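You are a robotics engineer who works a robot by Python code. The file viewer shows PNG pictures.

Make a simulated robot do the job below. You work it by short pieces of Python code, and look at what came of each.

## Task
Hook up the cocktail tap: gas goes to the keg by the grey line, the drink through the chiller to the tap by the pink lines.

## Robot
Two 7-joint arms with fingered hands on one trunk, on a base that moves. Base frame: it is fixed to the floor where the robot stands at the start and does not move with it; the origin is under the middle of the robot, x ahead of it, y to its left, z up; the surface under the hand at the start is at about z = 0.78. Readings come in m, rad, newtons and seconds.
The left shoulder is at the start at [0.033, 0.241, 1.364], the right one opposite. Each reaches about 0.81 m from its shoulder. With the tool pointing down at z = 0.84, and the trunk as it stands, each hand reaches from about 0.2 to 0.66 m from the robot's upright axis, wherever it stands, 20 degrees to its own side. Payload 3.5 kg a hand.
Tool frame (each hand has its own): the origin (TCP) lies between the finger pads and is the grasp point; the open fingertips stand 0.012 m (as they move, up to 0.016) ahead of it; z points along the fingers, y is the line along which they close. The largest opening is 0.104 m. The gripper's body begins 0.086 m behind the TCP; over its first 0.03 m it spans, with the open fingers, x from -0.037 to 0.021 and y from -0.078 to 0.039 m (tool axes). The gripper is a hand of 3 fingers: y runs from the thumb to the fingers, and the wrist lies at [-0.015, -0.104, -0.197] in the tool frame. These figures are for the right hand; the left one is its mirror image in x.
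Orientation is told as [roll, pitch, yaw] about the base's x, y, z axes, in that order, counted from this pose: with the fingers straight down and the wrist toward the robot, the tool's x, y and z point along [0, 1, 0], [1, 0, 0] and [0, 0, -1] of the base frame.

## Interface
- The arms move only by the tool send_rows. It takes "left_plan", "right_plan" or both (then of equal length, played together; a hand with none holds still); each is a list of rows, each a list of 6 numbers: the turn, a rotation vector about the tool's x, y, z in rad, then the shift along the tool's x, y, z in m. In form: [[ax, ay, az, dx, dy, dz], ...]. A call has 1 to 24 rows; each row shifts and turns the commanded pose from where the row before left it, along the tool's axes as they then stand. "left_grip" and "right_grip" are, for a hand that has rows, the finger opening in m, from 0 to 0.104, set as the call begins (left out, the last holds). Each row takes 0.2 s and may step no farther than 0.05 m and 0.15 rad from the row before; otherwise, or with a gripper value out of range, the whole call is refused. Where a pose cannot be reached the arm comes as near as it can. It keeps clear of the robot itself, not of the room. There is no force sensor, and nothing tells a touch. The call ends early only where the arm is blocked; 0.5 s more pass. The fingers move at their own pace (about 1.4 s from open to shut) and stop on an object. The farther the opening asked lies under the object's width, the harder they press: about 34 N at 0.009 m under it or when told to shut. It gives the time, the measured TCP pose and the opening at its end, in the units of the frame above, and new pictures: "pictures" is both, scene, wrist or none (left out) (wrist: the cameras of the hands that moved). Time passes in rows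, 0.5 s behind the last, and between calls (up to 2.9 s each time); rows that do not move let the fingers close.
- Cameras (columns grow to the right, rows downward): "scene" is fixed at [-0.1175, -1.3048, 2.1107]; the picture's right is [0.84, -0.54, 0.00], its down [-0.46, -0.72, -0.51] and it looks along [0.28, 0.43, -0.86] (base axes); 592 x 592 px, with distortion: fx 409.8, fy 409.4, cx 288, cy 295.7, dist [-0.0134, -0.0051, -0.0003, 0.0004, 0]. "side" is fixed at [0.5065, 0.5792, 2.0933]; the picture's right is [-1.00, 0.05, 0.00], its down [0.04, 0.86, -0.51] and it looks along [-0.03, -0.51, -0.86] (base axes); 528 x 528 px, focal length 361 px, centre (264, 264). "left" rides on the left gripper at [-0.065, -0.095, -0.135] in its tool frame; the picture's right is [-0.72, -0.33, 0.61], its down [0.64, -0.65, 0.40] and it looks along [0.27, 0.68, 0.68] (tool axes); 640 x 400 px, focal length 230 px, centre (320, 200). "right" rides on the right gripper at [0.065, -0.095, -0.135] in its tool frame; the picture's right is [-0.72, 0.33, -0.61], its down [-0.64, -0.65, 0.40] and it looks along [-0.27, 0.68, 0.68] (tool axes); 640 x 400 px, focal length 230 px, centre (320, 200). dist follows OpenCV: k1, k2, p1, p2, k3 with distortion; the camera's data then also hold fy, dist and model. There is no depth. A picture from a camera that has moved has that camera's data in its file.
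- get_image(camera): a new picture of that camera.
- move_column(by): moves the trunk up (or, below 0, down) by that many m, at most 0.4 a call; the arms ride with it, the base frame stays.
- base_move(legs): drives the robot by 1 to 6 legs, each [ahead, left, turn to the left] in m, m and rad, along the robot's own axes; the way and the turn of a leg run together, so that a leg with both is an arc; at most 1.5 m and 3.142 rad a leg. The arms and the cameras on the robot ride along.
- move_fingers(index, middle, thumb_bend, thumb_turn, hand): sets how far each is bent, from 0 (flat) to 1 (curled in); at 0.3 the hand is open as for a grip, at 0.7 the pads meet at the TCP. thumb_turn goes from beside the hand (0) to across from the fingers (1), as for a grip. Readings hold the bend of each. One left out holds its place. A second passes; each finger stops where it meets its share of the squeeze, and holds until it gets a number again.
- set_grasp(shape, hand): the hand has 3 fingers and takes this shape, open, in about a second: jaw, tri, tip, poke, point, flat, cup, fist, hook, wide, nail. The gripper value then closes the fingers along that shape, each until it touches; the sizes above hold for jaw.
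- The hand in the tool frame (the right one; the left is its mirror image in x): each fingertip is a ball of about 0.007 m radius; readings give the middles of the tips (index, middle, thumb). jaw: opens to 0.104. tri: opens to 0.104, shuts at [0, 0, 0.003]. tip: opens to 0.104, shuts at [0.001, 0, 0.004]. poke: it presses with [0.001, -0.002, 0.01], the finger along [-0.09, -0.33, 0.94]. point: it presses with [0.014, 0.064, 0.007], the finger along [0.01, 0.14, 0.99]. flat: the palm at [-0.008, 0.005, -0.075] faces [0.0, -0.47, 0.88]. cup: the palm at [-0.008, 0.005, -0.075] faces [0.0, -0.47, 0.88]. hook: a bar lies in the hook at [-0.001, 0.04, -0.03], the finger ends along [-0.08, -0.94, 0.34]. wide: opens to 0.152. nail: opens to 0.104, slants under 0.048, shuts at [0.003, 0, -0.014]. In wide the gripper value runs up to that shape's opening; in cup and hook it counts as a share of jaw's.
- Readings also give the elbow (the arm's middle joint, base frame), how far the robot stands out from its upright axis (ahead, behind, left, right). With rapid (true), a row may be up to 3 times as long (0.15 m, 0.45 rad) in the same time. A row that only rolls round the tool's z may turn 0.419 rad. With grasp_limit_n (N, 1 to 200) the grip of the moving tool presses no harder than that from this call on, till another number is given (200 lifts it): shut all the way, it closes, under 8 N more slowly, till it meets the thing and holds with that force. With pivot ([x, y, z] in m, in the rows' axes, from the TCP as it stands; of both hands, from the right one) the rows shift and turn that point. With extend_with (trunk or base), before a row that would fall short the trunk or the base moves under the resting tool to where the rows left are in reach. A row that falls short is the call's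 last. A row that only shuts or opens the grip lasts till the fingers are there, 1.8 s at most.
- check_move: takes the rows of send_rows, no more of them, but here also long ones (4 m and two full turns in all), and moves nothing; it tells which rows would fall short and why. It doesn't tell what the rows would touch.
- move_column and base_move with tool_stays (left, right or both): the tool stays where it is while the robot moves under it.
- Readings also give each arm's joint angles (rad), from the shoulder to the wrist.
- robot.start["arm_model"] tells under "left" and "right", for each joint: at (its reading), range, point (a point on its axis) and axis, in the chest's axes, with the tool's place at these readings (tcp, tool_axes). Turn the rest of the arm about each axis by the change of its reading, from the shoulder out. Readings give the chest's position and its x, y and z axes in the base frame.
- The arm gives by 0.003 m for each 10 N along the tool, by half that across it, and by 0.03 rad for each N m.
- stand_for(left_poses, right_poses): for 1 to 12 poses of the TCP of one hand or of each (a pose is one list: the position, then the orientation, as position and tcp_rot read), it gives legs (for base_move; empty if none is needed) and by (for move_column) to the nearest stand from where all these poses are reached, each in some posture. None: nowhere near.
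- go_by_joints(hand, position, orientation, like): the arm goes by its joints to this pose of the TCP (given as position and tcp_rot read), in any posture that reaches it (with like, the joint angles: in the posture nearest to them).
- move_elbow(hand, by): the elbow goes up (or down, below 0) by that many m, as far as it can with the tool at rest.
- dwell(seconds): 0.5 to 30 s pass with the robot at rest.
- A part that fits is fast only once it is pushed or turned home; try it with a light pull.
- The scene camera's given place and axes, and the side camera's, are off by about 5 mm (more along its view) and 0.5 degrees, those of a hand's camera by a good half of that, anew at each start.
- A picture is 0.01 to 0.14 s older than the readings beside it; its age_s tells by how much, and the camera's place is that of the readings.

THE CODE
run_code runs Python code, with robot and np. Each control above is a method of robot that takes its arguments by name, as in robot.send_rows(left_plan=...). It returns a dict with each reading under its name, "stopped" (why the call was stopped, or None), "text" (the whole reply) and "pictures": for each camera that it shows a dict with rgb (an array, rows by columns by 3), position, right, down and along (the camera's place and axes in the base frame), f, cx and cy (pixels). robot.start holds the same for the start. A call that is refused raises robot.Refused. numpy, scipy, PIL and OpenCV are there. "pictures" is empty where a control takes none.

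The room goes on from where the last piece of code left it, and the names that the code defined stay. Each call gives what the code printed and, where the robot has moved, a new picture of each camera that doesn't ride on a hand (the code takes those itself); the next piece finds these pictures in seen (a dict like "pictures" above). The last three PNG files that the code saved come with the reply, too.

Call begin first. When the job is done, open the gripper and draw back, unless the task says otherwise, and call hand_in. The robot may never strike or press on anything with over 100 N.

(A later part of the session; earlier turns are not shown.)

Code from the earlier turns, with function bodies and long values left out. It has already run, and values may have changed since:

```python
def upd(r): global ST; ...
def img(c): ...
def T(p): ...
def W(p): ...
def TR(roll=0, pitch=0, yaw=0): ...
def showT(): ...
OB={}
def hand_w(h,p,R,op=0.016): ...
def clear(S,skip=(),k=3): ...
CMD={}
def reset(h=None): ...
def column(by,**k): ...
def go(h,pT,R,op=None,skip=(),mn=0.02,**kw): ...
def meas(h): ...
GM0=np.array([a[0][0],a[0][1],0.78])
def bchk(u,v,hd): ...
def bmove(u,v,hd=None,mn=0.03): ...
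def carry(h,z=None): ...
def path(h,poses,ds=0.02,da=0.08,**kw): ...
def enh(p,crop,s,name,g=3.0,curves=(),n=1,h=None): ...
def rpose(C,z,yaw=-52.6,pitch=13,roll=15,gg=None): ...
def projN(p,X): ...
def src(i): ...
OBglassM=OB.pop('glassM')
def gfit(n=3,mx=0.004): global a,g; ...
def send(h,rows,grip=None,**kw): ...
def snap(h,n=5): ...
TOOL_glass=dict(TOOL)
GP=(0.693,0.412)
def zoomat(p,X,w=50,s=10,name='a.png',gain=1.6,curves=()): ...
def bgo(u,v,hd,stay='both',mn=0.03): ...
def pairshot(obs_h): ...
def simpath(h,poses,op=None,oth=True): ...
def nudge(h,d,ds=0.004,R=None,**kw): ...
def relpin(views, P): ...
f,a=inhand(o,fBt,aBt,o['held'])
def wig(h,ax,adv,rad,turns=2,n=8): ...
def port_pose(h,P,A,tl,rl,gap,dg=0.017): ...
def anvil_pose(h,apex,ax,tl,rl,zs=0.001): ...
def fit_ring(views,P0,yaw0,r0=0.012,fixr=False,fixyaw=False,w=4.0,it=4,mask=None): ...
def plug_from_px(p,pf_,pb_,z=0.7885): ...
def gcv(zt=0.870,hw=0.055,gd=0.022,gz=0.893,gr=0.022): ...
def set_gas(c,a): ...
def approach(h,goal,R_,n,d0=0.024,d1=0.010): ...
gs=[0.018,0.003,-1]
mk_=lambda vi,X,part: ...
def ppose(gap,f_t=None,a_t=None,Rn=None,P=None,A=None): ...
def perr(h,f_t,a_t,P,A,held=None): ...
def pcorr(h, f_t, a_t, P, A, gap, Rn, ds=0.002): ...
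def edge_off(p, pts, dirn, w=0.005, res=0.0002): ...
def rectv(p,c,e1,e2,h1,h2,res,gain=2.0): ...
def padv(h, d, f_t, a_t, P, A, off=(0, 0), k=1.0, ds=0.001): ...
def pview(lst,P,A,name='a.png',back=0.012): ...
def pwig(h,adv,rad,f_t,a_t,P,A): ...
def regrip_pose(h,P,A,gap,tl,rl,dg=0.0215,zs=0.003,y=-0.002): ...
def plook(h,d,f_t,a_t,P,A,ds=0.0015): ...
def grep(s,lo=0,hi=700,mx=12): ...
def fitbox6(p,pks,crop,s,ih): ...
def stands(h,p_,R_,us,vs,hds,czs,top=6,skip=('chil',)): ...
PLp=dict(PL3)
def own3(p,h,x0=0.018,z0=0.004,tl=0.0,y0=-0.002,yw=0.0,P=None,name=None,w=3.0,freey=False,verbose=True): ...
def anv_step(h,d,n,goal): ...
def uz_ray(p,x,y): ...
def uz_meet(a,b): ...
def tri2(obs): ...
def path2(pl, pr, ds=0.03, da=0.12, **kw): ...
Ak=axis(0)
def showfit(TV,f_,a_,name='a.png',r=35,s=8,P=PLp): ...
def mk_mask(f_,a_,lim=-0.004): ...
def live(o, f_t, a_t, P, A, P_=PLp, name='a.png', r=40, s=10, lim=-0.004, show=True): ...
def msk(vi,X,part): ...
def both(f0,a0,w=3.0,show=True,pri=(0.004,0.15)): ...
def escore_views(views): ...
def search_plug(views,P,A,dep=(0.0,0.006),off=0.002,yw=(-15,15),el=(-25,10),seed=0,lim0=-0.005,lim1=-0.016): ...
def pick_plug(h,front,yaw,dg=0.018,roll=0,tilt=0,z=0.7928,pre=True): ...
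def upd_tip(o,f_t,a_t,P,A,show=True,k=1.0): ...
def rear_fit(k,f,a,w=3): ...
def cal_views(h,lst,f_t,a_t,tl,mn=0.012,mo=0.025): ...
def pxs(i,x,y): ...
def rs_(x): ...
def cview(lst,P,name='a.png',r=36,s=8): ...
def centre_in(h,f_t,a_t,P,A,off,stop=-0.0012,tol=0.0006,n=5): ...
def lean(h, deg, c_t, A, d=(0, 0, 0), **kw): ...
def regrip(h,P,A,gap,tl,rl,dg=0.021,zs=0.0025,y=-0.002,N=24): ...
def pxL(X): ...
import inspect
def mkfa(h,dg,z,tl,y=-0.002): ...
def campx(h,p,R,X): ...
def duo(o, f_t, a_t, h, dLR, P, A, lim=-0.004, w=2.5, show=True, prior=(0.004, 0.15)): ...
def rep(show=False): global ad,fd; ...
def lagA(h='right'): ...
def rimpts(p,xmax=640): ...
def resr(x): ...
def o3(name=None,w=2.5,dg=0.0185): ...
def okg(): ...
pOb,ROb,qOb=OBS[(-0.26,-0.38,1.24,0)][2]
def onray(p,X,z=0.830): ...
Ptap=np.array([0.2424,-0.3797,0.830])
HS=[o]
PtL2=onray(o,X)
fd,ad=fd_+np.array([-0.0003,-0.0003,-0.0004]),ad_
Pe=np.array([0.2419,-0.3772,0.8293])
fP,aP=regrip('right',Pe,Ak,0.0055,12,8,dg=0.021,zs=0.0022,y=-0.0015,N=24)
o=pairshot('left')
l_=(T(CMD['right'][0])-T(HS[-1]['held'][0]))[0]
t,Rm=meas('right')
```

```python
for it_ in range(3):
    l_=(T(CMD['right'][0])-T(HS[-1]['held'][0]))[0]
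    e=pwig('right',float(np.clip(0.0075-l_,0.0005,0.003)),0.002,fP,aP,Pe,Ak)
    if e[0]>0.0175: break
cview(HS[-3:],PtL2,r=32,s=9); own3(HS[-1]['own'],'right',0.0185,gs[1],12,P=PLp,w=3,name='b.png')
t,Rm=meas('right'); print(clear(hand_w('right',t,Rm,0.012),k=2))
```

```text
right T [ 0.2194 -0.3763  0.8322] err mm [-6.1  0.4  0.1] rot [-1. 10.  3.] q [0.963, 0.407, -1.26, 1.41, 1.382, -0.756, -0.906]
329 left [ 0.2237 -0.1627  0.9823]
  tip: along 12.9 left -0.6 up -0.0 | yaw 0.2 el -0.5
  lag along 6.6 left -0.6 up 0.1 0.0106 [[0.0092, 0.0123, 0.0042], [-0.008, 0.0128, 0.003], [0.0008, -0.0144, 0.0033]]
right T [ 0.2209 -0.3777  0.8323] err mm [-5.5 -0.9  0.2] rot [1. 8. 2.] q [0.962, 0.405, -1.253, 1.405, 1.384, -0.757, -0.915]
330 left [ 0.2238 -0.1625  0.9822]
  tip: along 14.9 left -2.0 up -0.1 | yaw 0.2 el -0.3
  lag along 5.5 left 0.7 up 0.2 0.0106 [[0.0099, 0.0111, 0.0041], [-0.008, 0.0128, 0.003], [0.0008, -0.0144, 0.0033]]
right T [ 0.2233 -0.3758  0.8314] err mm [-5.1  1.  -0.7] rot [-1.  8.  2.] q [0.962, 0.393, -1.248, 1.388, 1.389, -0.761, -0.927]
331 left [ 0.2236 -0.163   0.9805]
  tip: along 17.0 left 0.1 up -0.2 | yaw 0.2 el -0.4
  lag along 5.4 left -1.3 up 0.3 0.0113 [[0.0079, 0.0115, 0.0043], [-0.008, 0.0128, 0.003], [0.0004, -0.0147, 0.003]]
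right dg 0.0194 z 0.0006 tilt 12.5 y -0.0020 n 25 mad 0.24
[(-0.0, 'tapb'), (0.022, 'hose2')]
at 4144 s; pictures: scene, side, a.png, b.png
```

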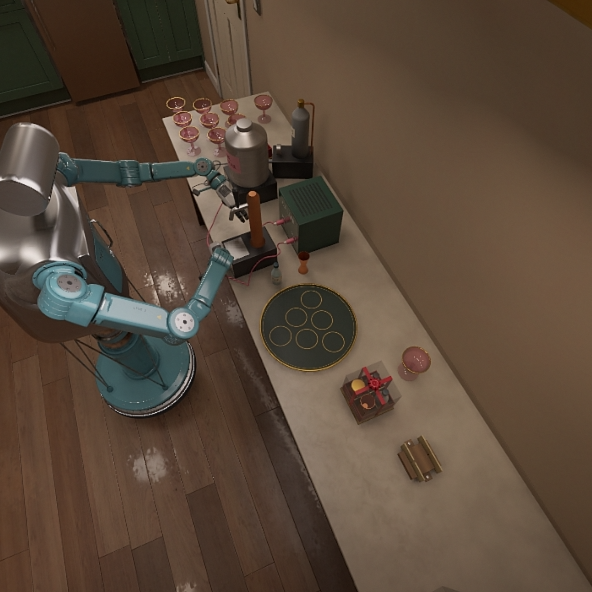

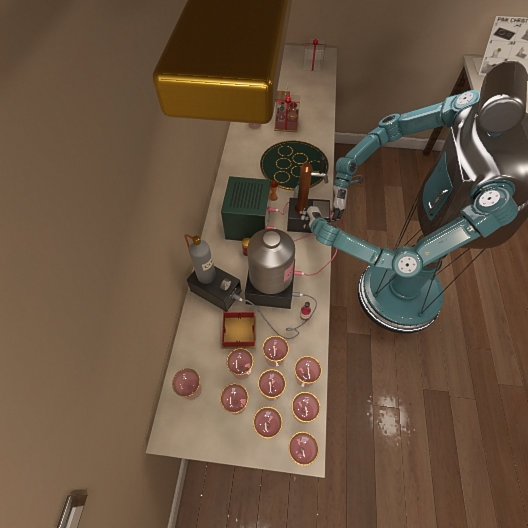

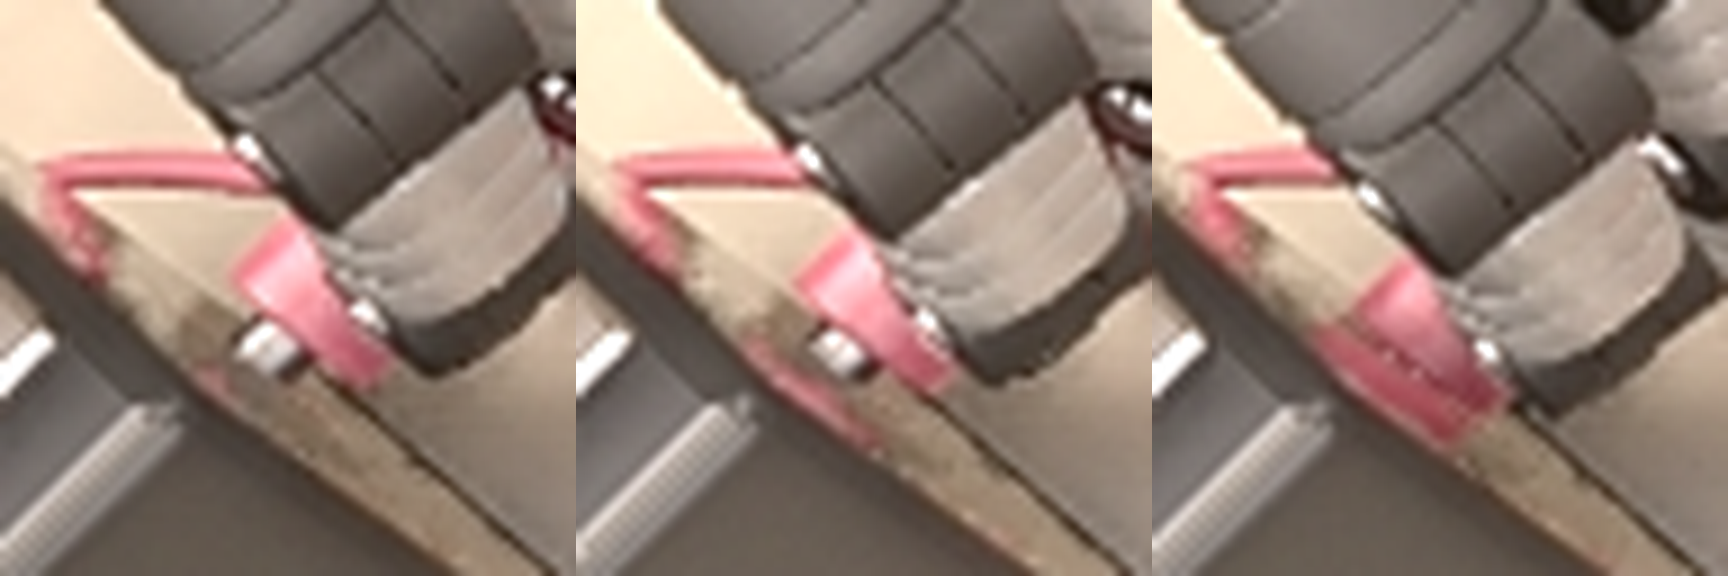

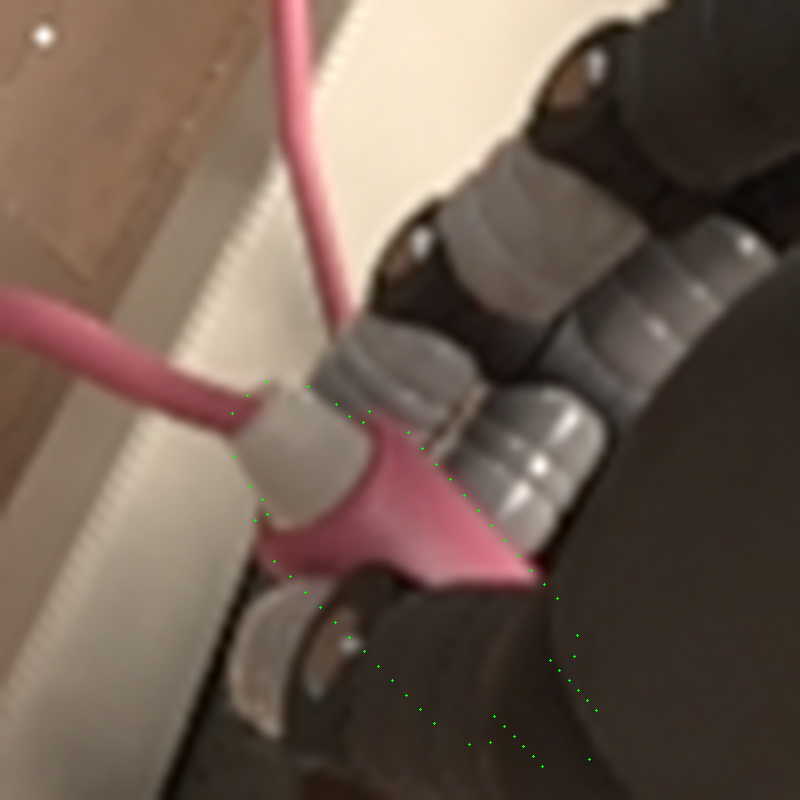

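```python
l_=lagA(); pwig('right',float(np.clip(0.008-l_[0],0.0005,0.003)),0.0012,fP,aP,Pe,Ak)
l_=lagA(); nudge('right',[-l_[0]-0.0055,0,0],ds=0.0015); robot.dwell(seconds=0.6); o=pairshot('left'); HS.append(o); print('pull lag',lagA()*1000)
l_=lagA(); nudge('right',[-l_[0]+0.007,0,0],ds=0.0015); o=pairshot('left'); HS.append(o); print('push lag',lagA()*1000)
cview(HS[-3:],PtL2,r=24,s=12); own3(HS[-1]['own'],'right',0.0185,gs[1],12,P=PLp,w=3)
```

```text
right T [ 0.2246 -0.3752  0.8308] err mm [-6.4  1.5 -1.3] rot [-1. 10.  4.] q [0.979, 0.393, -1.272, 1.375, 1.412, -0.749, -0.934]
332 left [ 0.2236 -0.163   0.9806]
  tip: along 18.8 left 0.4 up -0.9 | yaw 0.3 el -0.4
  lag along 6.2 left -1.6 up 1.0 0.0111 [[0.0098, 0.011, 0.0025], [-0.008, 0.0128, 0.003], [0.0017, -0.0152, 0.003]]
right T [ 0.223  -0.3766  0.8324] err mm [3.7 0.1 0.3] rot [-0. -1. -6.] q [0.97, 0.414, -1.274, 1.417, 1.375, -0.733, -0.895]
333 left [ 0.2243 -0.1629  0.9802]
pull lag [-3.6724 -0.0409  0.2142]
right T [ 0.2246 -0.3765  0.8309] err mm [-5.3  0.2 -1.2] rot [ 1. 10.  3.] q [0.974, 0.394, -1.267, 1.375, 1.412, -0.749, -0.939]
334 left [ 0.223  -0.1632  0.9822]
push lag [ 4.8358 -0.2906  1.1957]
right dg 0.0188 z 0.0004 tilt 11.4 y -0.0020 n 25 mad 0.22
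at 4153 s; pictures: scene, side, a.png
```

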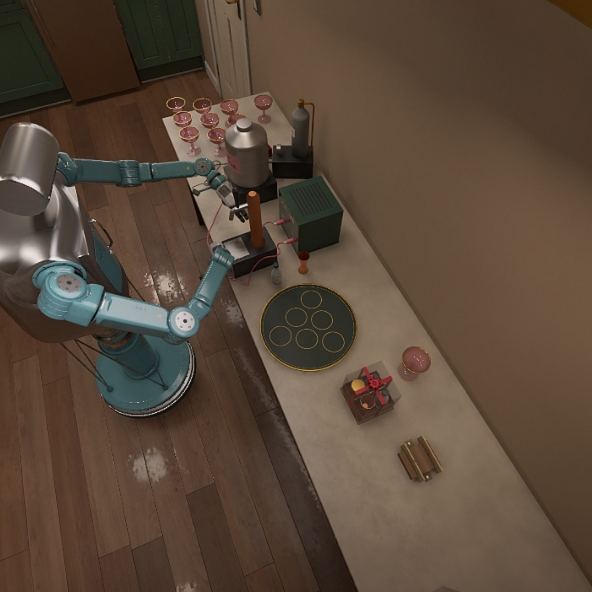

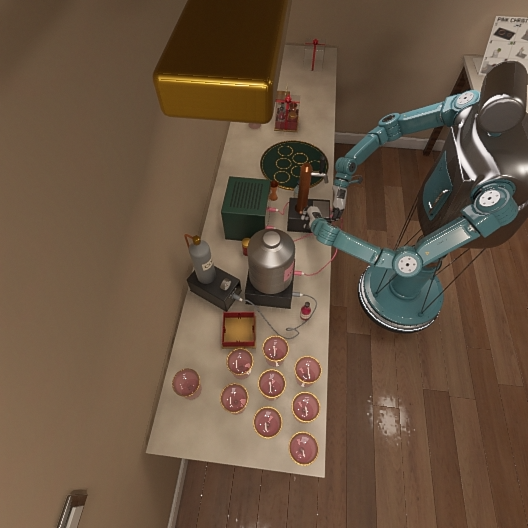

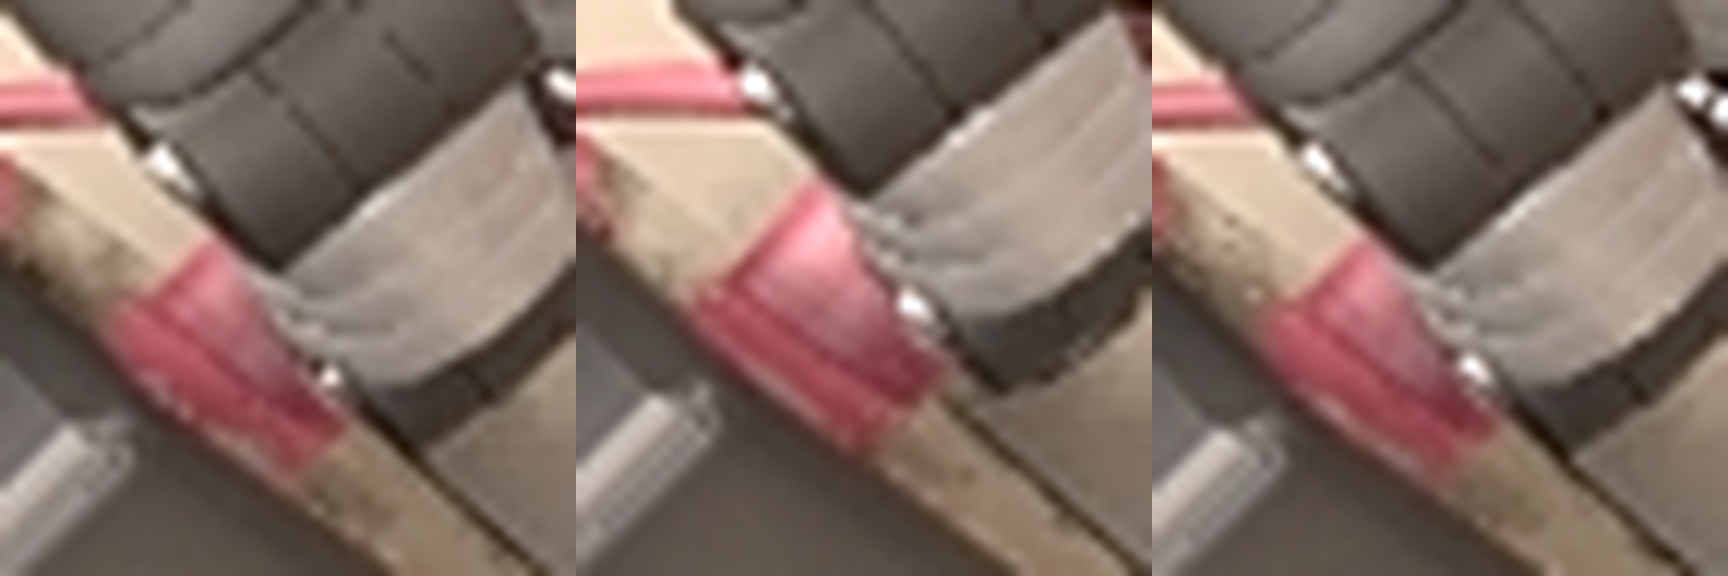

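```python
l_=lagA(); nudge('right',[-l_[0]+0.0003,0,0],ds=0.0015)
send('right',[[0]*6]*4,grip=0.032,grasp_limit_n=6)
nudge('right',[-0.004,0,0.001],ds=0.002)
Rr_=CMD['right'][1]; p0_=T(CMD['right'][0]); up_=-T(Rr_@[0,0,1.])
pp=[(p0_+0.025*up_,Rr_),(p0_+0.06*up_+[-0.01,0,0],Rr_),((0.12,-0.46,0.97),Rr_)]
E,c,po=simpath('right',pp,op=0.032); assert E<0.002
path('right',pp[:2],ds=0.008); o=pairshot('left'); HS.append(o); cview(HS[-1:],PtL2,r=36,s=10,name='c.png')
path('right',pp[2:],ds=0.025); k=snap('right'); enh(k,(0,0,640,400),2,'b.png',g=1.3)
OB['plugQ2']=('b',np.array([0.22,-0.379,0.83]),np.array([0.022,0.009,0.009]),0.0)
ppL=[((0.30,-0.25,0.95),ROb),((0.20,-0.20,0.98),TR(12,-8,-84))]
E,c,po=simpath('left',ppL,op=0.02); assert E<0.003 and c>0.025 and po>0.04
path('left',ppL[:1],ds=0.025); kL=snap('left'); path('left',ppL[1:],ds=0.03); kL2=snap('left')
circ=[[W([GM0[0]+0.04*np.cos(a_),GM0[1]+0.04*np.sin(a_),0.78]) for a_ in np.linspace(0,6.28,40)]]
enh(kL,(0,0,640,400),2,'a.png',g=1.3,curves=circ)
print(GM0,GP,OBglassM,TOOL_glass.keys() if isinstance(TOOL_glass,dict) else np.shape(TOOL_glass))
```

```text
right T [ 0.2247 -0.3758  0.8312] err mm [-0.7  0.9 -0.9] rot [-1.  4.  1.] q [0.972, 0.401, -1.269, 1.391, 1.4, -0.745, -0.925]
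right T [ 0.2219 -0.3753  0.8322] err mm [ 0.4  1.5 -0.9] rot [ 2.  1. -2.] q [0.97, 0.408, -1.271, 1.41, 1.384, -0.74, -0.906]
sim right ikerr 0.0000 [(0.0039, 'h:tapb'), (0.0248, 'h:hose2'), (0.0501, 'h:table'), (0.0622, 'h:spout')] other 0.110 q [ 1.    0.45 -1.26  1.5   1.36 -0.77 -0.83]
sim right ikerr 0.0000 [(0.0154, 'h:tapb'), (0.0466, 'h:hose2'), (0.0602, 'h:spout'), (0.07, 'a:spout')] other 0.115 q [ 1.03  0.52 -1.25  1.67  1.31 -0.82 -0.69]
sim right ikerr 0.0000 [(0.0563, 'h:tapb'), (0.0772, 'h:spout'), (0.088, 'h:hose2'), (0.1041, 'a:spout')] other 0.140 q [ 1.04  0.89 -1.16  2.18  1.34 -0.9  -0.49]
right T [ 0.201  -0.3864  0.8917] err mm [ 1.9 -1.5  0.4] rot [ 2.  1. -2.] q [1.021, 0.518, -1.244, 1.667, 1.307, -0.827, -0.691]
335 left [ 0.2239 -0.1639  0.9812]
right T [ 0.1194 -0.4607  0.9685] err mm [-0.6 -0.7 -1.5] rot [ 4. -1. -3.] q [1.042, 0.899, -1.169, 2.192, 1.34, -0.897, -0.48]
336 right [ 0.0257 -0.5748  1.0785]
sim left ikerr 0.0000 [(0.065, 'h:tapb'), (0.0703, 'h:tower'), (0.0783, 'h:hose2'), (0.085, 'h:spout')] other 0.195 q [ 0.77  0.59 -0.62  1.53 -1.66  0.94  2.05]
sim left ikerr 0.0000 [(0.0965, 'h:spout'), (0.1039, 'h:tapb'), (0.1087, 'h:hose2'), (0.1345, 'a:keg')] other 0.177 q [ 0.76  0.86 -0.62  1.91 -1.63  1.18  2.3 ]
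left T [ 0.2988 -0.2483  0.9524] err mm [-1.2  1.7  2.4] rot [-1. -1. -2.] q [0.768, 0.606, -0.621, 1.539, -1.648, 0.939, 2.047]
337 left [ 0.1746 -0.1411  1.0199]
left T [ 0.1994 -0.1995  0.9775] err mm [-0.6  0.5 -2.5] rot [ 5. -0.  4.] q [0.756, 0.874, -0.632, 1.908, -1.632, 1.171, 2.293]
338 left [ 0.0986 -0.0987  1.0852]
[ 0.3976 -0.2125  0.78  ] (0.693, 0.412) ('c', array([ 0.3965, -0.2132,  0.8335]), 0.046, 0.05349999999999999) dict_keys(['h', 'pts'])
at 4165 s; pictures: scene, side, c.png, b.png, a.png
```

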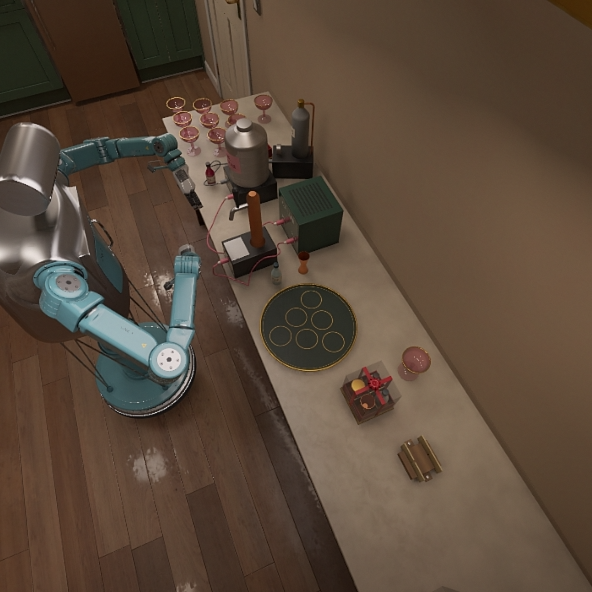

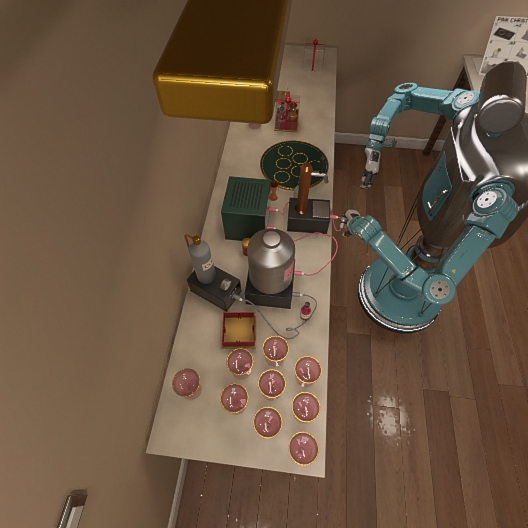

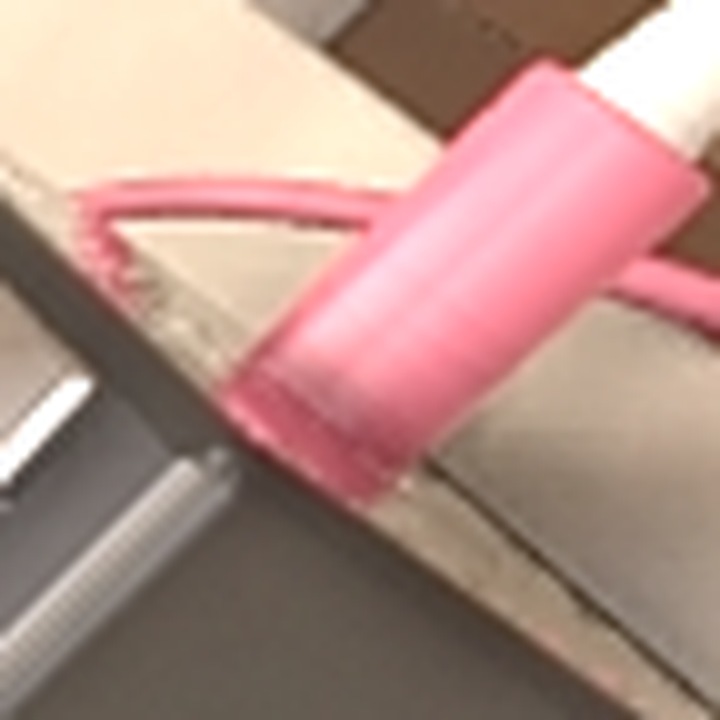

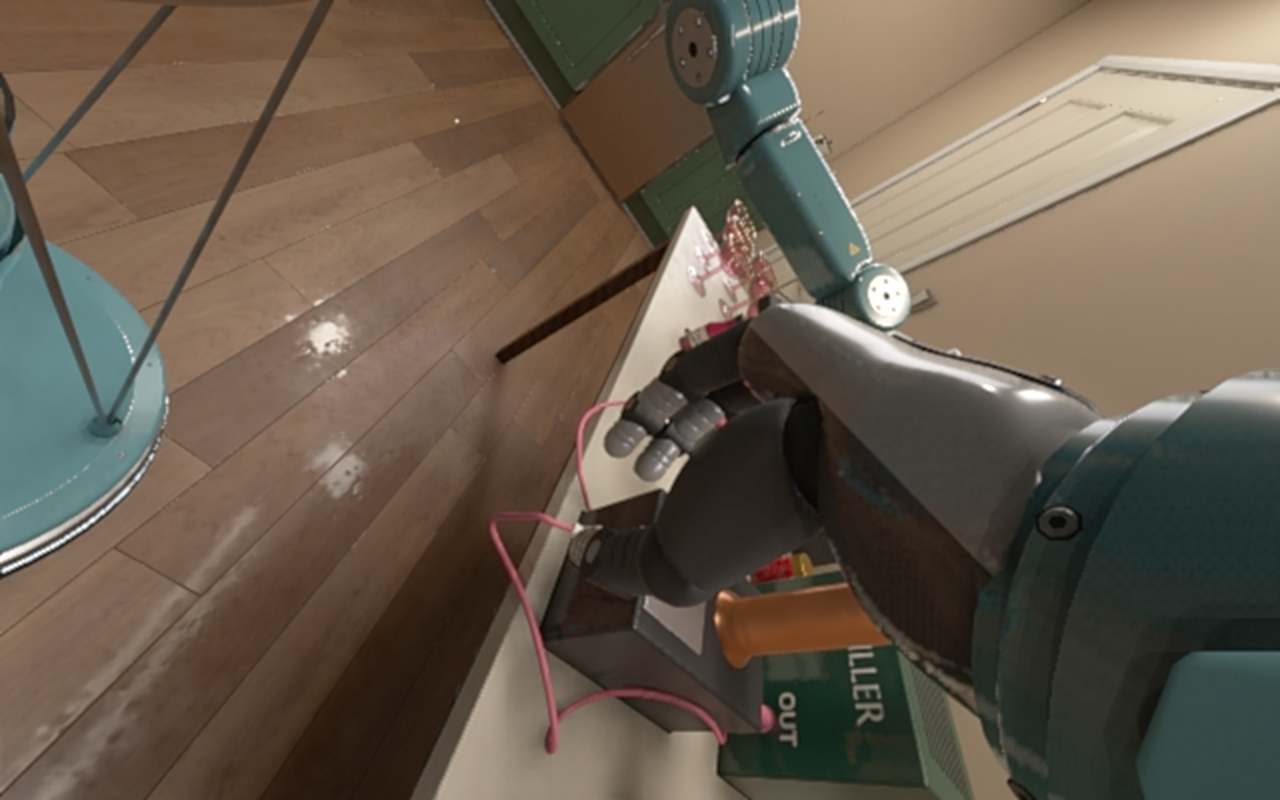

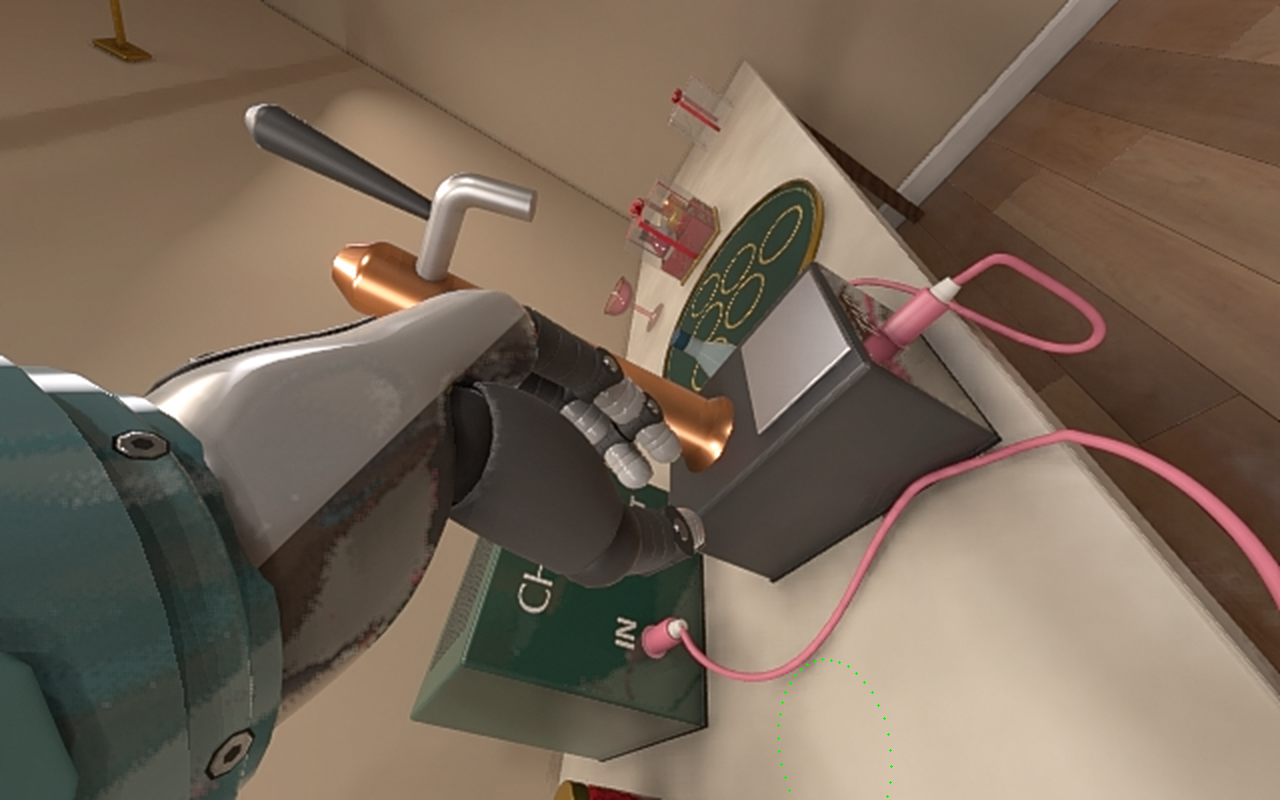

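```python
def pinkpts(p,box):
    im=p['rgb'].astype(float); m=(im[...,0]>120)&(im[...,0]-im[...,1]>45)&(im[...,2]>0.9*im[...,1]); x0,y0,x1,y1=box; ys,xs=np.nonzero(m[y0:y1,x0:x1]); return np.stack([xs+x0,ys+y0],1)
A_=pinkpts(kL,(345,215,520,345)); B_=pinkpts(HS[-1],(330,180,560,360)); sd=img('side'); C_=pinkpts(sd,(280,225,340,245))
from scipy.spatial import cKDTree
gr=np.array(np.meshgrid(np.arange(0.30,0.47,0.002),np.arange(-0.33,-0.20,0.002),np.arange(0.782,0.85,0.002))).reshape(3,-1).T
Wg=np.array([W(x) for x in gr]); d_=[cKDTree(P_).query(projN(v_,Wg)[0])[0] for P_,v_ in ((A_,kL),(B_,HS[-1]),(C_,sd))]
m_=(d_[0]<0.8)&(d_[1]<0.8)&(d_[2]<1.2); Hp=gr[m_]
for u_ in np.arange(0.31,0.46,0.02):
    s=Hp[np.abs(Hp[:,0]-u_)<0.005]
    if len(s): print(round(u_,2),s.mean(0).round(3),s[:,1].max().round(3),len(s))
hits=[i for i in range(600,800) if 'GP' in src(i) and ('rpose' in src(i) or 'gfit' in src(i))]; print(hits)
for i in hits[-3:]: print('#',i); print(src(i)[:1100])
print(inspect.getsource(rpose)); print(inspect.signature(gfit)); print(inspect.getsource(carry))
```

```text
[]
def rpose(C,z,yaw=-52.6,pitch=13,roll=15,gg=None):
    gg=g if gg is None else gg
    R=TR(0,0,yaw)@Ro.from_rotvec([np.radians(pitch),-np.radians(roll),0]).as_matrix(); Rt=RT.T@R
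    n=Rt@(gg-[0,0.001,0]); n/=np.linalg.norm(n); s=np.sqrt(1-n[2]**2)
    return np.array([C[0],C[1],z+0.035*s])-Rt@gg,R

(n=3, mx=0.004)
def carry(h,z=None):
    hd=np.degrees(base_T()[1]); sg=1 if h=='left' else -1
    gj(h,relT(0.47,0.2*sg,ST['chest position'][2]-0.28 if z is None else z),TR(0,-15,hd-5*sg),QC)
at 4165 s; pictures: none, as the robot has not moved
```

```python
print(len(A_),len(B_),len(C_))
m_=(d_[0]<1.0)&(d_[1]<1.0); Hp=gr[m_]
for u_ in np.arange(0.31,0.47,0.02):
    s=Hp[np.abs(Hp[:,0]-u_)<0.005]
    if len(s): print(round(u_,2),s.mean(0).round(3),s[:,1].min().round(3),s[:,1].max().round(3),len(s))
hits=[i for i in range(1,815) if ('GP' in src(i) or 'gfit' in src(i) or 'GM0' in src(i))]; print(hits)
zoomat(sd,(0.38,-0.25,0.8),45,10,'a.png',curves=circ)
```

```text
762 1182 24
0.31 [ 0.31  -0.286  0.808] -0.316 -0.24 320
0.33 [ 0.33  -0.271  0.809] -0.304 -0.228 352
0.35 [ 0.35  -0.258  0.809] -0.29 -0.224 402
0.37 [ 0.37  -0.249  0.809] -0.276 -0.224 401
0.39 [ 0.39  -0.244  0.81 ] -0.266 -0.228 395
0.41 [ 0.41  -0.243  0.812] -0.258 -0.234 382
0.43 [ 0.43  -0.248  0.814] -0.256 -0.242 396
0.45 [ 0.45  -0.255  0.81 ] -0.266 -0.25 361
[44, 46, 47, 48, 50, 51, 54, 55, 120, 121, 315, 316, 318, 319, 320, 321, 322, 324, 325, 326, 327, 346, 359, 368, 375, 376, 377, 378, 383, 385, 386, 411, 416, 417, 418, 419, 420, 421, 422, 424, 436, 443, 452, 455, 457, 461, 467, 493, 497, 498, 499, 519, 595]
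a.png (248, 195, 338, 285) 10
at 4165 s; pictures: a.png
```

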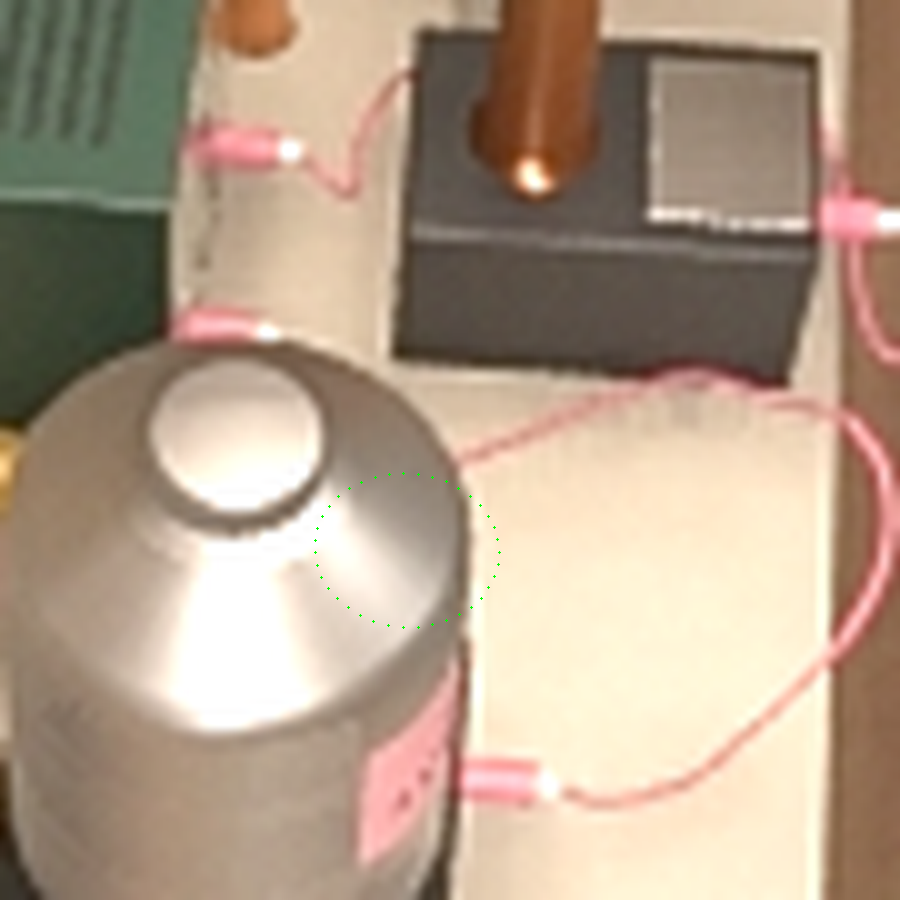

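```python
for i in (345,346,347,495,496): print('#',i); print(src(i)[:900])
OB['hose1']=('b',np.array([0.19,-0.41,0.79]),np.array([0.05,0.06,0.05]),0.0)
bmove(-0.43,-0.38,None,mn=0.04); column(0.05); reset()
carry('right'); carry('left')
upd(robot.set_grasp(shape='jaw',hand='right')); reset()
bmove(-0.45,0.60,None,mn=0.04); showT(); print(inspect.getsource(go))
```

```text
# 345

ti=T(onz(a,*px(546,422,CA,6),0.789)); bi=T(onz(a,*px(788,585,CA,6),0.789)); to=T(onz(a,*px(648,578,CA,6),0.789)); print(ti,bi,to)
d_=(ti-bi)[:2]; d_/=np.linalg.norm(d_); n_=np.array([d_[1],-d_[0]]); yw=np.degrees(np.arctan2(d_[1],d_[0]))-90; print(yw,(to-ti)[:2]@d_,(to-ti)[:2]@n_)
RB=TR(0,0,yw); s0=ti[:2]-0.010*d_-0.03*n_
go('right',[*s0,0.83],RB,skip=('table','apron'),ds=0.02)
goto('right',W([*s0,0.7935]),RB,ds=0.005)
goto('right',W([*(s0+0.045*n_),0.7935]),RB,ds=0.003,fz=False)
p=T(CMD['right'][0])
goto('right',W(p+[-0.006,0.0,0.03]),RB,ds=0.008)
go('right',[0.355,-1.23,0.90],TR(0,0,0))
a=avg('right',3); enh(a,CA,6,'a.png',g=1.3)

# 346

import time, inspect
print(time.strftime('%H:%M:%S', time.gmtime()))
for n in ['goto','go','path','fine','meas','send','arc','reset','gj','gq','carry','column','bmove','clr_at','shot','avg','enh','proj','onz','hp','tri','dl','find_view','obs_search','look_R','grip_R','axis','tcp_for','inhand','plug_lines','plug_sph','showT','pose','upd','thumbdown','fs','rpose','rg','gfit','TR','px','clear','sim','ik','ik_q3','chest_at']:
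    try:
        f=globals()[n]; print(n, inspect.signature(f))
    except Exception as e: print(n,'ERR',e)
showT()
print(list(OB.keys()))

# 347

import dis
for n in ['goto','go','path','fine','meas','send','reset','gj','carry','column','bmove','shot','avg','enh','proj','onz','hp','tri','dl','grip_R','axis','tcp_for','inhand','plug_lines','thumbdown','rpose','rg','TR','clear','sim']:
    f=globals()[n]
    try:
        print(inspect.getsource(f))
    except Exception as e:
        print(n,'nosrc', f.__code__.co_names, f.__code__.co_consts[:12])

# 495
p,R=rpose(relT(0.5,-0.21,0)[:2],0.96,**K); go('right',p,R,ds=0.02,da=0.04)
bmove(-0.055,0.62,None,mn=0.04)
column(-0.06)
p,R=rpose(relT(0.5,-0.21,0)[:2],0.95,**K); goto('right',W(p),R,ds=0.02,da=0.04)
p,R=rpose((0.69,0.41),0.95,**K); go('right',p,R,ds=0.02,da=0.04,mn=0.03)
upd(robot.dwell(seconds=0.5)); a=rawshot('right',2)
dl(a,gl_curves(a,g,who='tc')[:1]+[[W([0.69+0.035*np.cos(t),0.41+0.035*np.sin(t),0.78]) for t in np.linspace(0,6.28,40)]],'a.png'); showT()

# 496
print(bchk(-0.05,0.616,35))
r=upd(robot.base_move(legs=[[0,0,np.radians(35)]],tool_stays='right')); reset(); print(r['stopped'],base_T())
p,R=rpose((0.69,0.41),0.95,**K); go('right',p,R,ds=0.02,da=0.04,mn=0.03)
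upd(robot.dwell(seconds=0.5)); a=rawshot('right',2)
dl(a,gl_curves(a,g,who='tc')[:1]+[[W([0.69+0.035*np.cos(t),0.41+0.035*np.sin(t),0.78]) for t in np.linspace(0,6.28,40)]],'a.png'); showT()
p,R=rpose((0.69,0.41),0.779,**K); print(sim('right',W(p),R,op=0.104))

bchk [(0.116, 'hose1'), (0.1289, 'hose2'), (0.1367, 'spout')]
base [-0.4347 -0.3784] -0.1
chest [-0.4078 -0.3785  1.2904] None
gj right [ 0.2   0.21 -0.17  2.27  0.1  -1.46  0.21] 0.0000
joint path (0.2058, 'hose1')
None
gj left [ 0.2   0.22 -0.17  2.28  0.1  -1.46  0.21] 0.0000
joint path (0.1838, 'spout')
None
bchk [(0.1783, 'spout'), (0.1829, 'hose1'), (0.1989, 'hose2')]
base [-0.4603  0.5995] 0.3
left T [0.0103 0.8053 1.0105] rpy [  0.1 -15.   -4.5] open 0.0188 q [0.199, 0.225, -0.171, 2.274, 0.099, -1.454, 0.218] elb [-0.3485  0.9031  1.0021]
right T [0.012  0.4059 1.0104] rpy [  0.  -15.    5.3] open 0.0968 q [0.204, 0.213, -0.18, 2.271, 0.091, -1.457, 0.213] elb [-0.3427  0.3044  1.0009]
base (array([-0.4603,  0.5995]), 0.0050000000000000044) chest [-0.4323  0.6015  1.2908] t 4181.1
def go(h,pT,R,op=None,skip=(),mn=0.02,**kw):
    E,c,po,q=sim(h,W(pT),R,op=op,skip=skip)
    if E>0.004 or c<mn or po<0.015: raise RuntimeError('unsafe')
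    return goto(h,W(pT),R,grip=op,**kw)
at 4181 s; pictures: scene, side
```

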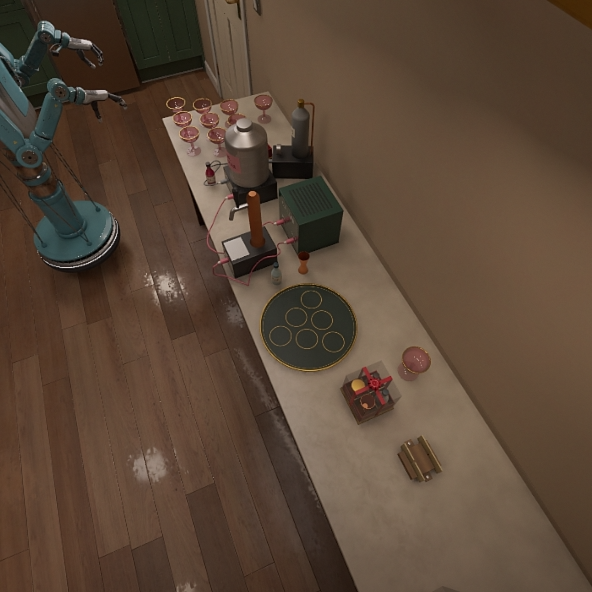

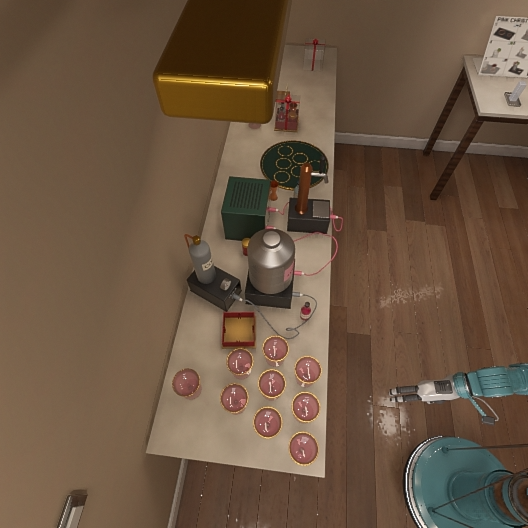

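```python
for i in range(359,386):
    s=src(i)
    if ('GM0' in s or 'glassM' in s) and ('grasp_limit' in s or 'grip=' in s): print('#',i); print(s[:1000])
bmove(-0.055,0.62,None,mn=0.04)
print(bchk(-0.05,0.616,30))
bgo(-0.05,0.618,30,stay='right'); showT()
go('right',np.array([0.60,0.42,1.03]),TR(0,-8,0),op=0.104,mn=0.03,ds=0.025)
go('right',np.array([0.69,0.411,0.97]),TR(0,0,0),op=0.104,mn=0.03,ds=0.02)
a=snap('right'); gc=lambda C:[[W([C[0]+r_*np.cos(t),C[1]+r_*np.sin(t),z_]) for t in np.linspace(0,6.28,40)] for r_,z_ in ((0.035,0.78),(0.0445,0.885))]
enh(a,(130,130,400,360),4,'a.png',g=1.2,curves=gc(GP))
```

```text
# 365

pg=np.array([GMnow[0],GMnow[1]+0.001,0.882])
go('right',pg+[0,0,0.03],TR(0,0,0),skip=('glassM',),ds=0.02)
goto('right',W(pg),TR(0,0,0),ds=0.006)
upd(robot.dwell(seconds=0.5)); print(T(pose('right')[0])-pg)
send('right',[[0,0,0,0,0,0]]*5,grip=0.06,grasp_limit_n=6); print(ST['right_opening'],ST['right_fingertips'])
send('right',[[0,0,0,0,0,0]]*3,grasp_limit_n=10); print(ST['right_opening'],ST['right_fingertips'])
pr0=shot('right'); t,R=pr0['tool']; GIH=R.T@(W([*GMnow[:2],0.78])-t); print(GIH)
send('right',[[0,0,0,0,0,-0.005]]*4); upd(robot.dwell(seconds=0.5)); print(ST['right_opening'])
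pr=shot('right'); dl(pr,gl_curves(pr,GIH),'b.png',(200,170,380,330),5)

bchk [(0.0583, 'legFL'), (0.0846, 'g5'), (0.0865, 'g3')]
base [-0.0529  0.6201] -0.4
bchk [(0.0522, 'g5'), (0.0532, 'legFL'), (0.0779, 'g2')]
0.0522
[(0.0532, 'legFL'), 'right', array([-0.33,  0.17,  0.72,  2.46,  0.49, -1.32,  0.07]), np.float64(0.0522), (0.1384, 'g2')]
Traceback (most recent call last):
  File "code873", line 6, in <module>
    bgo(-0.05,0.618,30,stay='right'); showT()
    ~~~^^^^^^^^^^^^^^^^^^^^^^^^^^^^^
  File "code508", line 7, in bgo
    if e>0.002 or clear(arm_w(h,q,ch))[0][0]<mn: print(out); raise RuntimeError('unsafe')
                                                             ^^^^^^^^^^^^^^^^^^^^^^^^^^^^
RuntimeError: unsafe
at 4186 s; pictures: scene, side
```

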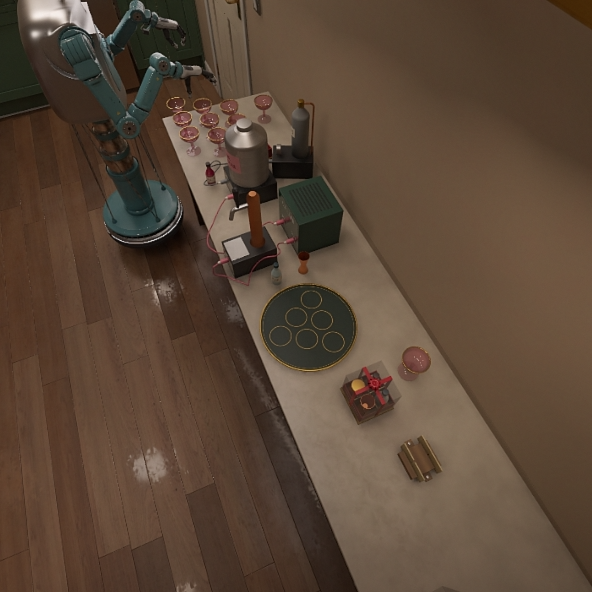

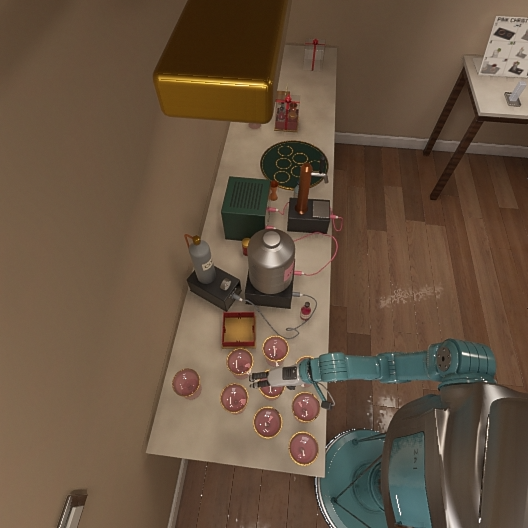

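```python
go('right',np.array([0.64,0.42,1.03]),TR(0,-8,0),op=0.104,mn=0.03,ds=0.025)
bgo(-0.052,0.62,30,stay='right'); showT()
go('right',np.array([0.69,0.411,0.97]),TR(0,0,0),op=0.104,mn=0.03,ds=0.02)
a=snap('right'); gc=lambda C:[[W([C[0]+r_*np.cos(t),C[1]+r_*np.sin(t),z_]) for t in np.linspace(0,6.28,40)] for r_,z_ in ((0.035,0.78),(0.0445,0.885))]
enh(a,(130,130,400,360),4,'a.png',g=1.2,curves=gc(GP))
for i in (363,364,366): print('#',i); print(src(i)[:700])
```

```text
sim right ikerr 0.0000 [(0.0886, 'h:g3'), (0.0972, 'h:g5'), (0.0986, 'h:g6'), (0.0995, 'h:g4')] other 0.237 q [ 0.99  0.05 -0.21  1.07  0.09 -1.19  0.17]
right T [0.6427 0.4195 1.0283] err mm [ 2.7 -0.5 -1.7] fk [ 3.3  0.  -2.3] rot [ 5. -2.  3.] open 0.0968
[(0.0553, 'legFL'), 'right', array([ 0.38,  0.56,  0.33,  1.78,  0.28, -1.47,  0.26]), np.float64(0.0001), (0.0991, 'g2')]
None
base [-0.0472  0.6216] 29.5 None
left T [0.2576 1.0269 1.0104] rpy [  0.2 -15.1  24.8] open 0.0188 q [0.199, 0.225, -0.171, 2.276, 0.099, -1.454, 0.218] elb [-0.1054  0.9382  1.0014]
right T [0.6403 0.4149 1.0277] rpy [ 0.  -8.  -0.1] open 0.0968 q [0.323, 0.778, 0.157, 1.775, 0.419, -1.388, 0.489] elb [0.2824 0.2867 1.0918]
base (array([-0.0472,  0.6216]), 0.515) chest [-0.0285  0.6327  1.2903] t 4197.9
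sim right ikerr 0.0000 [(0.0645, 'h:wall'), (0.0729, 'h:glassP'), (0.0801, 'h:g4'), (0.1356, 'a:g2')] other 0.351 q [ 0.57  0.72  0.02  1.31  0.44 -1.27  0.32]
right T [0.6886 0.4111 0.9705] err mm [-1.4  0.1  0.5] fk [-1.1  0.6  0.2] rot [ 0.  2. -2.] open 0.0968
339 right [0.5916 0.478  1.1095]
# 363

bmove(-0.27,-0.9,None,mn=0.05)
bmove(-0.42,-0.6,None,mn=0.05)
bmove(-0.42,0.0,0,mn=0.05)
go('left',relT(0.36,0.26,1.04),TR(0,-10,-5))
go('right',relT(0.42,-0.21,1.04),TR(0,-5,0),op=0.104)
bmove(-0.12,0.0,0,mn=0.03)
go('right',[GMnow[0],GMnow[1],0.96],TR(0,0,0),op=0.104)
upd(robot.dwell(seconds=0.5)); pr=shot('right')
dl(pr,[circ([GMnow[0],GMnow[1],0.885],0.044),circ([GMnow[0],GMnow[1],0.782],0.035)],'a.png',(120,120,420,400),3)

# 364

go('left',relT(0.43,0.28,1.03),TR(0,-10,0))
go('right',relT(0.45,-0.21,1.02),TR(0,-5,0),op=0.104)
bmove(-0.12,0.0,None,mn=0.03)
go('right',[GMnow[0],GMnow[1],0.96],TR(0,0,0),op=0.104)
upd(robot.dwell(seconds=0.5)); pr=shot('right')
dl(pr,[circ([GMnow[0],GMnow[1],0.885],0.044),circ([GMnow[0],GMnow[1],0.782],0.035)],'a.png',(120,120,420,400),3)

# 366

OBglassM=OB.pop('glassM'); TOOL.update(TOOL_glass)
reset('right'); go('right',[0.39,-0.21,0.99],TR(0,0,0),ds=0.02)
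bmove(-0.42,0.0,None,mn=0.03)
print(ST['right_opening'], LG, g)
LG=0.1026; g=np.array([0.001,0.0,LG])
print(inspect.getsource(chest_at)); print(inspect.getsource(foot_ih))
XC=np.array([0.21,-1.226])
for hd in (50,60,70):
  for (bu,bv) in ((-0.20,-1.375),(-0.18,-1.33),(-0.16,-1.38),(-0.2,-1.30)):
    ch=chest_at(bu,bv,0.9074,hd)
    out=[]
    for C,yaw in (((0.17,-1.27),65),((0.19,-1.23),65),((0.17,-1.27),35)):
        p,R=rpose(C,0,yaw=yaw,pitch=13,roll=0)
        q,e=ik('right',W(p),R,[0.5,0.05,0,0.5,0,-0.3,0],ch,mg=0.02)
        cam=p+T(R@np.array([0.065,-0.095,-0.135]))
at 4202 s; pictures: scene, side, a.png
```

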